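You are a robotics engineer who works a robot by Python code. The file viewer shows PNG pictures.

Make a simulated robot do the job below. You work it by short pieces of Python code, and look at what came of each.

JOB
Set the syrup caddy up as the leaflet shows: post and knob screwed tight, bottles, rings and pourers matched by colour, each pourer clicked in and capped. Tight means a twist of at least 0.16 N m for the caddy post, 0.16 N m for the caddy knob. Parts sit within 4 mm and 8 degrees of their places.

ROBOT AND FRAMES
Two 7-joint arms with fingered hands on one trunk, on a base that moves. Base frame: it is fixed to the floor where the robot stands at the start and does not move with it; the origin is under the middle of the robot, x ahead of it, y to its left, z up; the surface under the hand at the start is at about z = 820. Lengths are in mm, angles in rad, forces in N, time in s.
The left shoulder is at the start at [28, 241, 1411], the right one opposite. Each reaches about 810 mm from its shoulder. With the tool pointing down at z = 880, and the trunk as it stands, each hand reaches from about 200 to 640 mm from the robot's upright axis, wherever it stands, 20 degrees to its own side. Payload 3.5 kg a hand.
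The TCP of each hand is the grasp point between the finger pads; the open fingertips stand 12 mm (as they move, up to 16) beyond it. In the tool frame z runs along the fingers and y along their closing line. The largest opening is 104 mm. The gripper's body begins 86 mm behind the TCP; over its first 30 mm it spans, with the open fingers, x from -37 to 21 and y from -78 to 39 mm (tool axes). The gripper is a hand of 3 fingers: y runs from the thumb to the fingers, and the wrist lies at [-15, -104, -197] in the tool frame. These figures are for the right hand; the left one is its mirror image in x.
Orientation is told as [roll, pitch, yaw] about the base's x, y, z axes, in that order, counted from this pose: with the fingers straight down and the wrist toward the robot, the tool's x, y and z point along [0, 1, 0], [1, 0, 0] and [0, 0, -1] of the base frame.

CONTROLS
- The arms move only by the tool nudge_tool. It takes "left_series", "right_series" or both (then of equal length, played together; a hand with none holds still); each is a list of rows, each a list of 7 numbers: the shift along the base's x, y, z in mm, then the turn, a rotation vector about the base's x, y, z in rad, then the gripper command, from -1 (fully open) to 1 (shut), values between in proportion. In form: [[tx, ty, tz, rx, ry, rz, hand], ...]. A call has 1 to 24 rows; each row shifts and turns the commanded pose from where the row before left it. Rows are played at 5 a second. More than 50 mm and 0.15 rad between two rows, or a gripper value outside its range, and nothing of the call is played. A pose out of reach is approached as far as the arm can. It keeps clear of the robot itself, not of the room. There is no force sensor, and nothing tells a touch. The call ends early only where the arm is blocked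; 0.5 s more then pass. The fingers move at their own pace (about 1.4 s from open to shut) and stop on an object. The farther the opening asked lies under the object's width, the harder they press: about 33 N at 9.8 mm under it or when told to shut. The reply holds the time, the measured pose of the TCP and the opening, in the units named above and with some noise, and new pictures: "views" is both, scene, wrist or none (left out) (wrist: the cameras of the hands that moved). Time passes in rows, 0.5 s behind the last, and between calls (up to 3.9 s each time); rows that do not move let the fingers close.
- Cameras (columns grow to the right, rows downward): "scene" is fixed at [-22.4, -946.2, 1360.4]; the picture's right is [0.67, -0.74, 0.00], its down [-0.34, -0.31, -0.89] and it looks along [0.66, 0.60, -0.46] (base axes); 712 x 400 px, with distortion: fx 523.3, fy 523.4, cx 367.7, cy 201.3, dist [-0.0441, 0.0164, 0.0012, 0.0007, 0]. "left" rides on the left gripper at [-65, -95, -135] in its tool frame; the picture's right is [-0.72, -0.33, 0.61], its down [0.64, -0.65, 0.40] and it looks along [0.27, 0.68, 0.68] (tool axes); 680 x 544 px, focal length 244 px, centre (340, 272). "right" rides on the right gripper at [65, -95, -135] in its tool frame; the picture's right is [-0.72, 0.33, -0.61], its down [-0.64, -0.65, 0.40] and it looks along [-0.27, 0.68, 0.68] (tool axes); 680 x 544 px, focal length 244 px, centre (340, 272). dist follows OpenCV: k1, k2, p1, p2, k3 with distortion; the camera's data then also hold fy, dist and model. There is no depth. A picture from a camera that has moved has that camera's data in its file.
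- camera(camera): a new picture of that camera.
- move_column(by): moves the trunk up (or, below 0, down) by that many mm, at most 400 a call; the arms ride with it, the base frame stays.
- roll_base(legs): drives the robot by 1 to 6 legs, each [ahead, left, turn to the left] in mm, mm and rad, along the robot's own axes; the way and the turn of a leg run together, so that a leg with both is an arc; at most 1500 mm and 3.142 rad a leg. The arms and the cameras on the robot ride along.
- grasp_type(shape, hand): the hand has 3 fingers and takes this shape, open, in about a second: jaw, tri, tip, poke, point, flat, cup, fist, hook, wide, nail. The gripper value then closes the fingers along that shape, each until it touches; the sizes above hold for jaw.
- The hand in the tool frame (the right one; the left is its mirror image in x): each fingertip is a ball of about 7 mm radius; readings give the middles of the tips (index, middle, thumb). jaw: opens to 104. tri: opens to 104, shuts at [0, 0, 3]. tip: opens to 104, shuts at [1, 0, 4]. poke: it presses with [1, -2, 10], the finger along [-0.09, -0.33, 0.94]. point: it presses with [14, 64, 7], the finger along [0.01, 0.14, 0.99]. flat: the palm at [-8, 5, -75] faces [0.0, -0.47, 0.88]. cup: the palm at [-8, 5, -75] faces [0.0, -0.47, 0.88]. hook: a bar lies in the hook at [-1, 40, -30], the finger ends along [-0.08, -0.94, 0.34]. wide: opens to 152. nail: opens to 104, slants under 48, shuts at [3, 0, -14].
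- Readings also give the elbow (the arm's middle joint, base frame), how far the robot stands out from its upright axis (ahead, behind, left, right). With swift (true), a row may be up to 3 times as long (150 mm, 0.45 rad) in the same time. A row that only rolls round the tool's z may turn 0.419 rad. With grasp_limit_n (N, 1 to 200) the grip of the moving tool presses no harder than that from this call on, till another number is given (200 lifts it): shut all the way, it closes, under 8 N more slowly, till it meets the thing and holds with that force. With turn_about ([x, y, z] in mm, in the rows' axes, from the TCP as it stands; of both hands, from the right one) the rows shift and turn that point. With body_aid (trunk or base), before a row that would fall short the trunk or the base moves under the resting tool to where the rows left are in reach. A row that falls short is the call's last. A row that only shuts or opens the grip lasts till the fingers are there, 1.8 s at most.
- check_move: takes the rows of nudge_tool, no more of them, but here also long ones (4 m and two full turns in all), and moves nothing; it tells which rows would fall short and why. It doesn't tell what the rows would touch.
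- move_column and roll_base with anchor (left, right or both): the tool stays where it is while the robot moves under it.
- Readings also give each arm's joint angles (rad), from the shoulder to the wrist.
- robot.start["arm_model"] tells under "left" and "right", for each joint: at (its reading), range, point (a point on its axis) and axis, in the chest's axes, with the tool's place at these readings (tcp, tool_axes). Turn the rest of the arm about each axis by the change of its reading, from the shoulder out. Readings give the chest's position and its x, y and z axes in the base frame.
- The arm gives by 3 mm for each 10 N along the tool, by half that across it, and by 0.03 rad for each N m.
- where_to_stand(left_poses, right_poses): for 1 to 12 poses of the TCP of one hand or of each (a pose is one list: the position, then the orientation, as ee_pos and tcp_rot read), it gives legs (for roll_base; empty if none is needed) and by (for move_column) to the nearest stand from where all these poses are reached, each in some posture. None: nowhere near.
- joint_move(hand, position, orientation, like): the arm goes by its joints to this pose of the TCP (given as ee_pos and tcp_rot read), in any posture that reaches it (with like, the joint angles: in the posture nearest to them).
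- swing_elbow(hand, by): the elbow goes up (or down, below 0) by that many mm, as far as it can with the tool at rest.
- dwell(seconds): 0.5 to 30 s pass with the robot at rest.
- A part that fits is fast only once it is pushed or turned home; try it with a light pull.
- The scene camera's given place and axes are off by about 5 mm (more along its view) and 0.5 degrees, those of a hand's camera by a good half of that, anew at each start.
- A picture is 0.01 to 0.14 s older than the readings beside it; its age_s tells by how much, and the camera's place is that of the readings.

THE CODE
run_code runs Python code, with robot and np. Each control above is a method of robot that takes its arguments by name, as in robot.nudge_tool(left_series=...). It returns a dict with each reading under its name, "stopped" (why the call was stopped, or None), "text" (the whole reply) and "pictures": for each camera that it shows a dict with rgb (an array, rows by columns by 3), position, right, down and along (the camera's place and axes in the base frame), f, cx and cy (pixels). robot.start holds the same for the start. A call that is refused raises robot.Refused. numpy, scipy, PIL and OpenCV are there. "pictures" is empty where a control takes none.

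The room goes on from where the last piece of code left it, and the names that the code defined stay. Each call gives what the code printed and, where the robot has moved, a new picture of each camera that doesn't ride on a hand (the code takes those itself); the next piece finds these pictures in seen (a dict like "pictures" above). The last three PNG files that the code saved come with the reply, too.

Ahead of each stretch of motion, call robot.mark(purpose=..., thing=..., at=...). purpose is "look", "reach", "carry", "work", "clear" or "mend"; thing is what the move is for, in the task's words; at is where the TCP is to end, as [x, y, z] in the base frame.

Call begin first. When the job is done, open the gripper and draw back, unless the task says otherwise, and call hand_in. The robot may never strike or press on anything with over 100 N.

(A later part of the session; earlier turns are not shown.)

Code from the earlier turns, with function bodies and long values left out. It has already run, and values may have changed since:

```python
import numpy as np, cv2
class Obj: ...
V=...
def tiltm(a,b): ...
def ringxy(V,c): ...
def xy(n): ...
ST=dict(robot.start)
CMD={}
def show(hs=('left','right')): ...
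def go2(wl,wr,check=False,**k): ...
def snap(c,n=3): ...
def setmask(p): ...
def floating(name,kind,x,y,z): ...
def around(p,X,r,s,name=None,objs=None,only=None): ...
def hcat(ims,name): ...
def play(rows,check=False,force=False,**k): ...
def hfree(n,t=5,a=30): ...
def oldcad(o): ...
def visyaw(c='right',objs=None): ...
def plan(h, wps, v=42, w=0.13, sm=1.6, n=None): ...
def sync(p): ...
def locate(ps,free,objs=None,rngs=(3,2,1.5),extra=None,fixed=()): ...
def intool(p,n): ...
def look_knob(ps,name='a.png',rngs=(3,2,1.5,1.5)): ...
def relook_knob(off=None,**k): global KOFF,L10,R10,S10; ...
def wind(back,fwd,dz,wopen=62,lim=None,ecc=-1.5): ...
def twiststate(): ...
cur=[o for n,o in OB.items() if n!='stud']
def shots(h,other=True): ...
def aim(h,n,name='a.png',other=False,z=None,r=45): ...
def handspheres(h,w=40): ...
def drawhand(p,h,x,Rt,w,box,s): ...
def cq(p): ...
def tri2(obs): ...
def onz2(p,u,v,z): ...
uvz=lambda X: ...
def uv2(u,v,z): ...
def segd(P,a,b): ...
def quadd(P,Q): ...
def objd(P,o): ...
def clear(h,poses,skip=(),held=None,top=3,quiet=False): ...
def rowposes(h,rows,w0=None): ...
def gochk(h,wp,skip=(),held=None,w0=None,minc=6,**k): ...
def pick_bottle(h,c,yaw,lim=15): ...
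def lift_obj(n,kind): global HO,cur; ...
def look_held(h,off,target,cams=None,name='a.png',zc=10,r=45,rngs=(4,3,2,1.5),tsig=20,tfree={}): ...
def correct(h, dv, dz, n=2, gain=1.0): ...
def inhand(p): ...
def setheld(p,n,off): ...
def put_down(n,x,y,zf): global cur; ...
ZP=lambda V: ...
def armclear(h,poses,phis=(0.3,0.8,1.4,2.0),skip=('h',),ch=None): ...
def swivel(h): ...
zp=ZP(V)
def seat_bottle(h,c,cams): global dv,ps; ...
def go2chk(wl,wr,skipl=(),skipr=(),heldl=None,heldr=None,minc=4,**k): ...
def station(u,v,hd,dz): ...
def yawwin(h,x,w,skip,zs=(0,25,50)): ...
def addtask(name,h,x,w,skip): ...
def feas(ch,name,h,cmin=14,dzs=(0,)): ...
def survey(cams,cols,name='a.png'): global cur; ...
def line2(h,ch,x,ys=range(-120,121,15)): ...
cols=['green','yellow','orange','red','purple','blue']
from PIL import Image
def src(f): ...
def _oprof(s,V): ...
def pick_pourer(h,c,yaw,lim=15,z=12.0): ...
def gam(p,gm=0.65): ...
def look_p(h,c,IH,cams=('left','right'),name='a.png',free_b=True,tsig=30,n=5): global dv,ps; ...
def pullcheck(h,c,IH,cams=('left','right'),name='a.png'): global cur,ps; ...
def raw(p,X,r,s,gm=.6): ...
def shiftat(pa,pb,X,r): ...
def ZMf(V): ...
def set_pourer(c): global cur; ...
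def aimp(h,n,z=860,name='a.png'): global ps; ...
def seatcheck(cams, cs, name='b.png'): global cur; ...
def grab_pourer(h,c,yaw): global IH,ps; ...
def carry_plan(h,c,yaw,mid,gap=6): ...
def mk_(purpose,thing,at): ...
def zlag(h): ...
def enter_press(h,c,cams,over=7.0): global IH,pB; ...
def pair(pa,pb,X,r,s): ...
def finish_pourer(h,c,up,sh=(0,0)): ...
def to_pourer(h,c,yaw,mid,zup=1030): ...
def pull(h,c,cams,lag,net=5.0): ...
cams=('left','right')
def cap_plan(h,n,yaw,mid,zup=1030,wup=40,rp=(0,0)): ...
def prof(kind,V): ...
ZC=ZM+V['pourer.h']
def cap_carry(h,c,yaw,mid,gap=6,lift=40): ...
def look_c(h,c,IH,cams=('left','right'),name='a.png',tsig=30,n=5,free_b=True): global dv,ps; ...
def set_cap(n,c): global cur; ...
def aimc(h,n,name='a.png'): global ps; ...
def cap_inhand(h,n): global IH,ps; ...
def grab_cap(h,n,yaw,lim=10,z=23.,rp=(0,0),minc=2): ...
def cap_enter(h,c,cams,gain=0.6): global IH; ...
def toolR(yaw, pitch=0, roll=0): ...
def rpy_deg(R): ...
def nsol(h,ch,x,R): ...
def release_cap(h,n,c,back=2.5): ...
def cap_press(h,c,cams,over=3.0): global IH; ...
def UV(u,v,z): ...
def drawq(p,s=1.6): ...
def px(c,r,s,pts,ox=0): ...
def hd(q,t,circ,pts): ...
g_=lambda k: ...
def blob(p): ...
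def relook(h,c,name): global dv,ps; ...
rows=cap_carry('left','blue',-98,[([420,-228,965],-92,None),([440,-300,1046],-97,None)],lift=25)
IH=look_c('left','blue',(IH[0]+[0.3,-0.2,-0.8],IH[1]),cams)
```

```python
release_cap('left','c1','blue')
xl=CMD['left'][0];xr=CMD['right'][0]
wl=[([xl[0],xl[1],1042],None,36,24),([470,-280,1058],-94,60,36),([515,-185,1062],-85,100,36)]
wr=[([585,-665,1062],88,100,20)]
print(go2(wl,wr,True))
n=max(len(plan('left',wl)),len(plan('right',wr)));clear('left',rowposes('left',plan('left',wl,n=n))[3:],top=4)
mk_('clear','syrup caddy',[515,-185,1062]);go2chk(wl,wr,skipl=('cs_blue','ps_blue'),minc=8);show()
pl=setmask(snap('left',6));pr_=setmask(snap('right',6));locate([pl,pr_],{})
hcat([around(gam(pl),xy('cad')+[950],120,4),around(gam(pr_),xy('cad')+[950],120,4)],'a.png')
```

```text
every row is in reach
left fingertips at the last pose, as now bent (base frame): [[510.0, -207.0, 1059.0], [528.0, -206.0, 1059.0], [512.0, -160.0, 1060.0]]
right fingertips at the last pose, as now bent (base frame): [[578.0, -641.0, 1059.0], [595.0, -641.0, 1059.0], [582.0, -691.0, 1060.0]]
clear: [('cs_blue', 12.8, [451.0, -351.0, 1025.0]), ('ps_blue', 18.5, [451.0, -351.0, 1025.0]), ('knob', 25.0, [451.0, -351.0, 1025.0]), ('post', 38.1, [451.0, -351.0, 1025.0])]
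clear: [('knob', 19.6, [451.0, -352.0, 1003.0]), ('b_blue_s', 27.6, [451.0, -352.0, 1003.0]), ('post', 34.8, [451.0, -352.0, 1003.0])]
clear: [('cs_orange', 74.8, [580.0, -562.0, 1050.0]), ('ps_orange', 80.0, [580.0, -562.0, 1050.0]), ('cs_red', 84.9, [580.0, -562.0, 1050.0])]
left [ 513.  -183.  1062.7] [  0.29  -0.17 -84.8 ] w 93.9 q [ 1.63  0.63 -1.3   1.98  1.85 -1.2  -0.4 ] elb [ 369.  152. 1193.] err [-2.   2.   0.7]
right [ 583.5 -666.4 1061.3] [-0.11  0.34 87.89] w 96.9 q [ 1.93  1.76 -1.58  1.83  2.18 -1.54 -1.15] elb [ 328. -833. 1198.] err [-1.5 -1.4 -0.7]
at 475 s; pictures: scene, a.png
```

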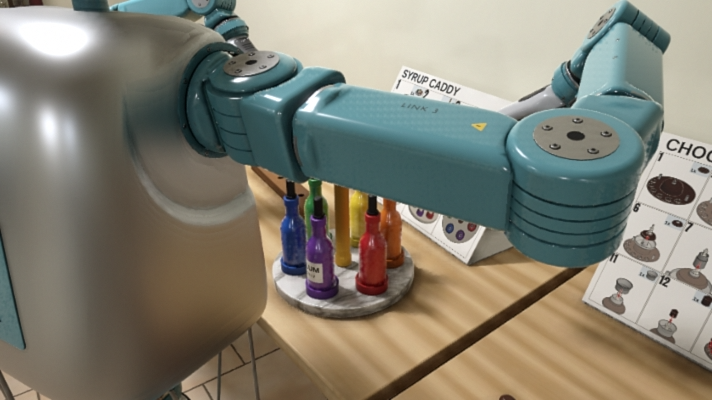

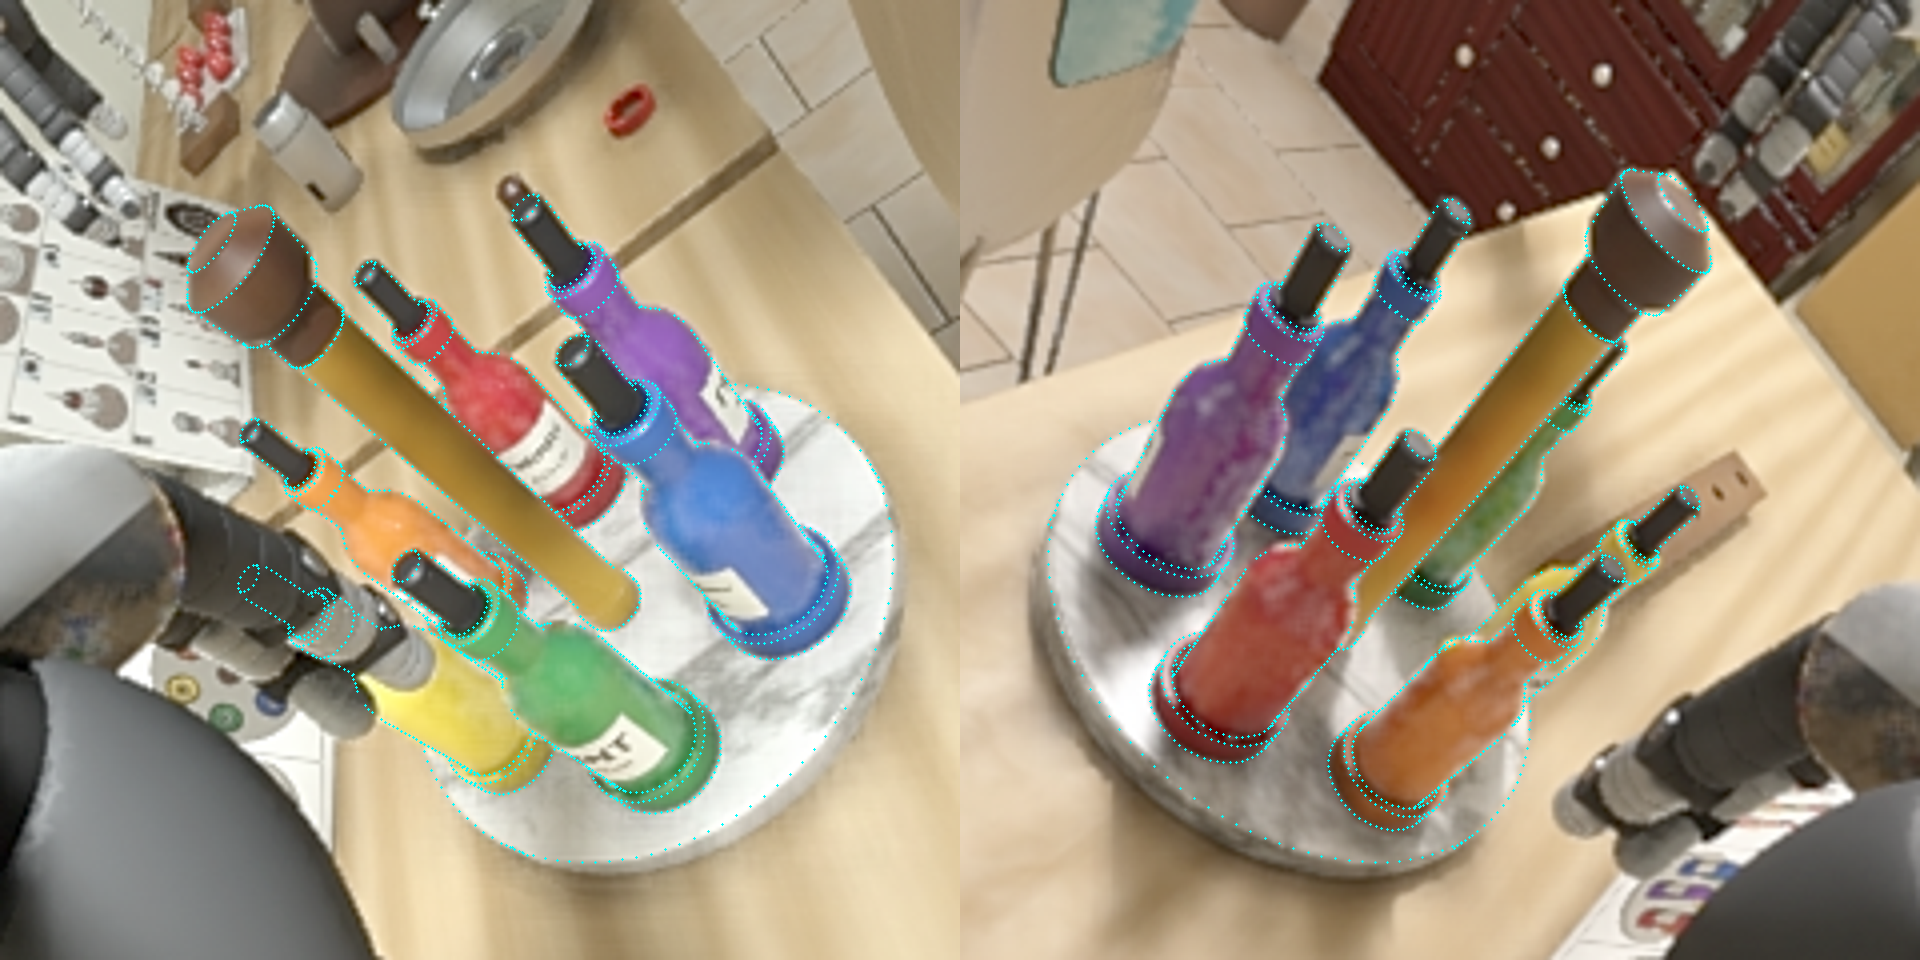

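```python
keep=cur
try:
    fl=[];f={}
    for c in cols:
        bn='b_%s_s'%c
        fl.append(floating('qb'+c,'bottle',*xy(bn),zp));f.update(hfree('qb'+c,1.5,20))
        def pp_(V,p,c=c):
            Rm=tiltm(V['qb%s.a'%c],V['qb%s.b'%c]);return np.array([V['qb%s.%s'%(c,k)] for k in'xyz'])+Rm[:,2]*(V['bottle.H']+V['qp%s.g'%c]),Rm
        V['qp%s.g'%c]=0.;f['qp%s.g'%c]=1.5;fl.append(Obj('qp'+c,'pourer',pp_,noplug=True))
        fl.append(floating('qc'+c,'cap',*xy(bn),ZC));f.update(hfree('qc'+c,1.5,40))
    cur=[o for o in keep if not o.name.startswith(('b_','ps_','cs_'))]+fl
    sd=locate([pl,pr_],f)
    for c in cols:
        b='qb'+c;k='qc'+c
        print('%-7s bottle off %s z %.1f tilt %.1f deg | pourer gap %.1f | cap off ring centre %s z %.1f(%.1f) tilt %.1f deg'%(c,(np.array([V[b+'.x'],V[b+'.y']])-ringxy(V,c)).round(1),V[b+'.z']-zp,np.hypot(V[b+'.a'],V[b+'.b'])*.0573,V['qp%s.g'%c],(np.array([V[k+'.x'],V[k+'.y']])-ringxy(V,c)).round(1),V[k+'.z']-ZC,sd[k+'.z'],np.hypot(V[k+'.a'],V[k+'.b'])*.0573))
finally: cur=keep
Image.fromarray(np.hstack([gam(pl,.8)['rgb'],gam(pr_,.8)['rgb']])).save('a.png')
Image.fromarray(np.hstack([raw(pl,xy('cad')+[960],100,4,.7),raw(pr_,xy('cad')+[960],100,4,.7)])).save('b.png')
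```

```text
green   bottle off [-1.1  1.1] z -0.4 tilt 0.5 deg | pourer gap 0.3 | cap off ring centre [0.6 0.9] z 0.4(0.5) tilt 0.4 deg
yellow  bottle off [-0.2  0.7] z 0.7 tilt 0.3 deg | pourer gap -0.0 | cap off ring centre [-0.1  0.3] z 0.2(0.8) tilt 0.4 deg
orange  bottle off [-0.1 -0.9] z -0.1 tilt 0.2 deg | pourer gap 0.4 | cap off ring centre [-0.7  0.1] z 0.6(0.3) tilt 0.4 deg
red     bottle off [0.6 0.9] z 0.5 tilt 0.0 deg | pourer gap -0.5 | cap off ring centre [ 0.3 -0.2] z 0.6(0.3) tilt 0.6 deg
purple  bottle off [-0.3  0.2] z 0.4 tilt 0.4 deg | pourer gap -0.9 | cap off ring centre [-0.1  0.3] z 0.9(0.3) tilt 0.2 deg
blue    bottle off [-0.5  0.5] z 0.1 tilt 0.4 deg | pourer gap -0.4 | cap off ring centre [-0.1  1. ] z 0.7(0.3) tilt 0.1 deg
at 475 s; pictures: a.png, b.png
```

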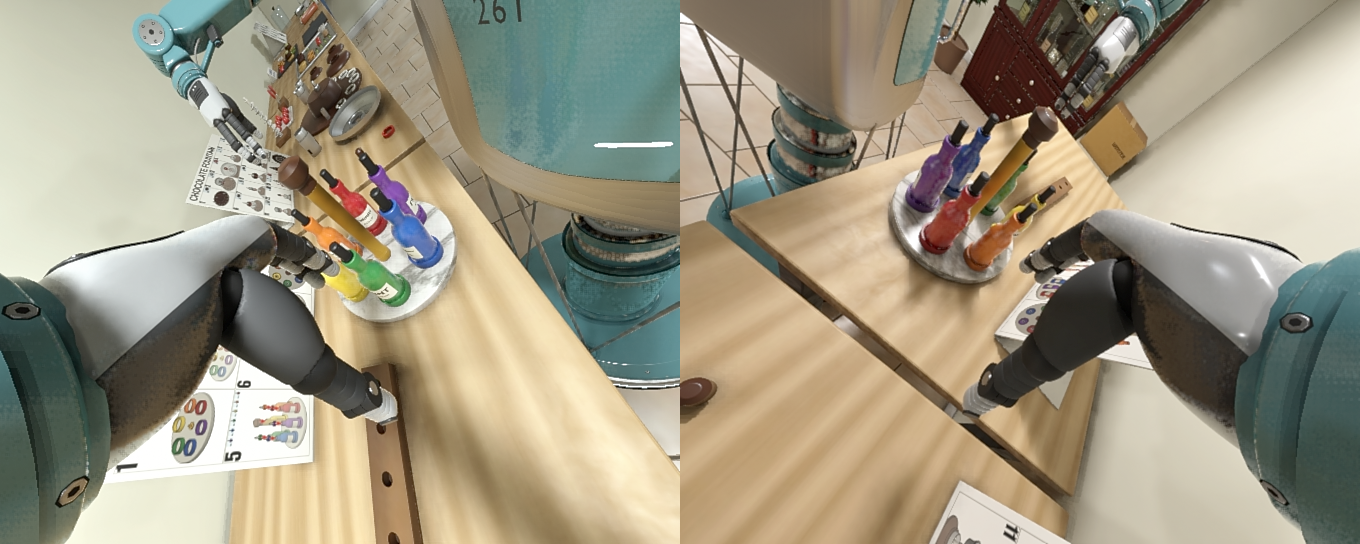

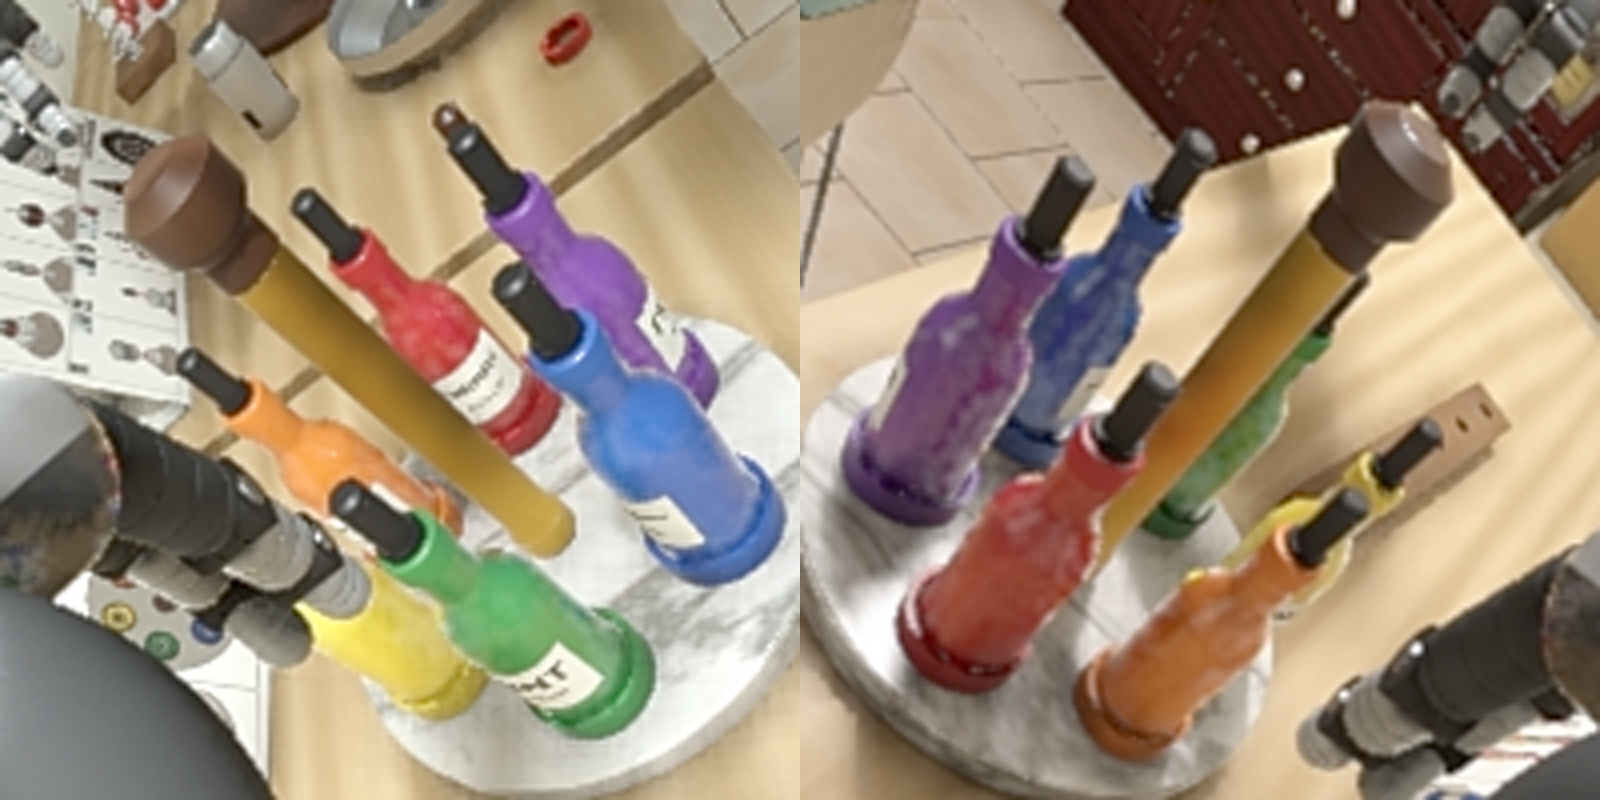

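Request:
hand_in()

```text
Handed in.
```

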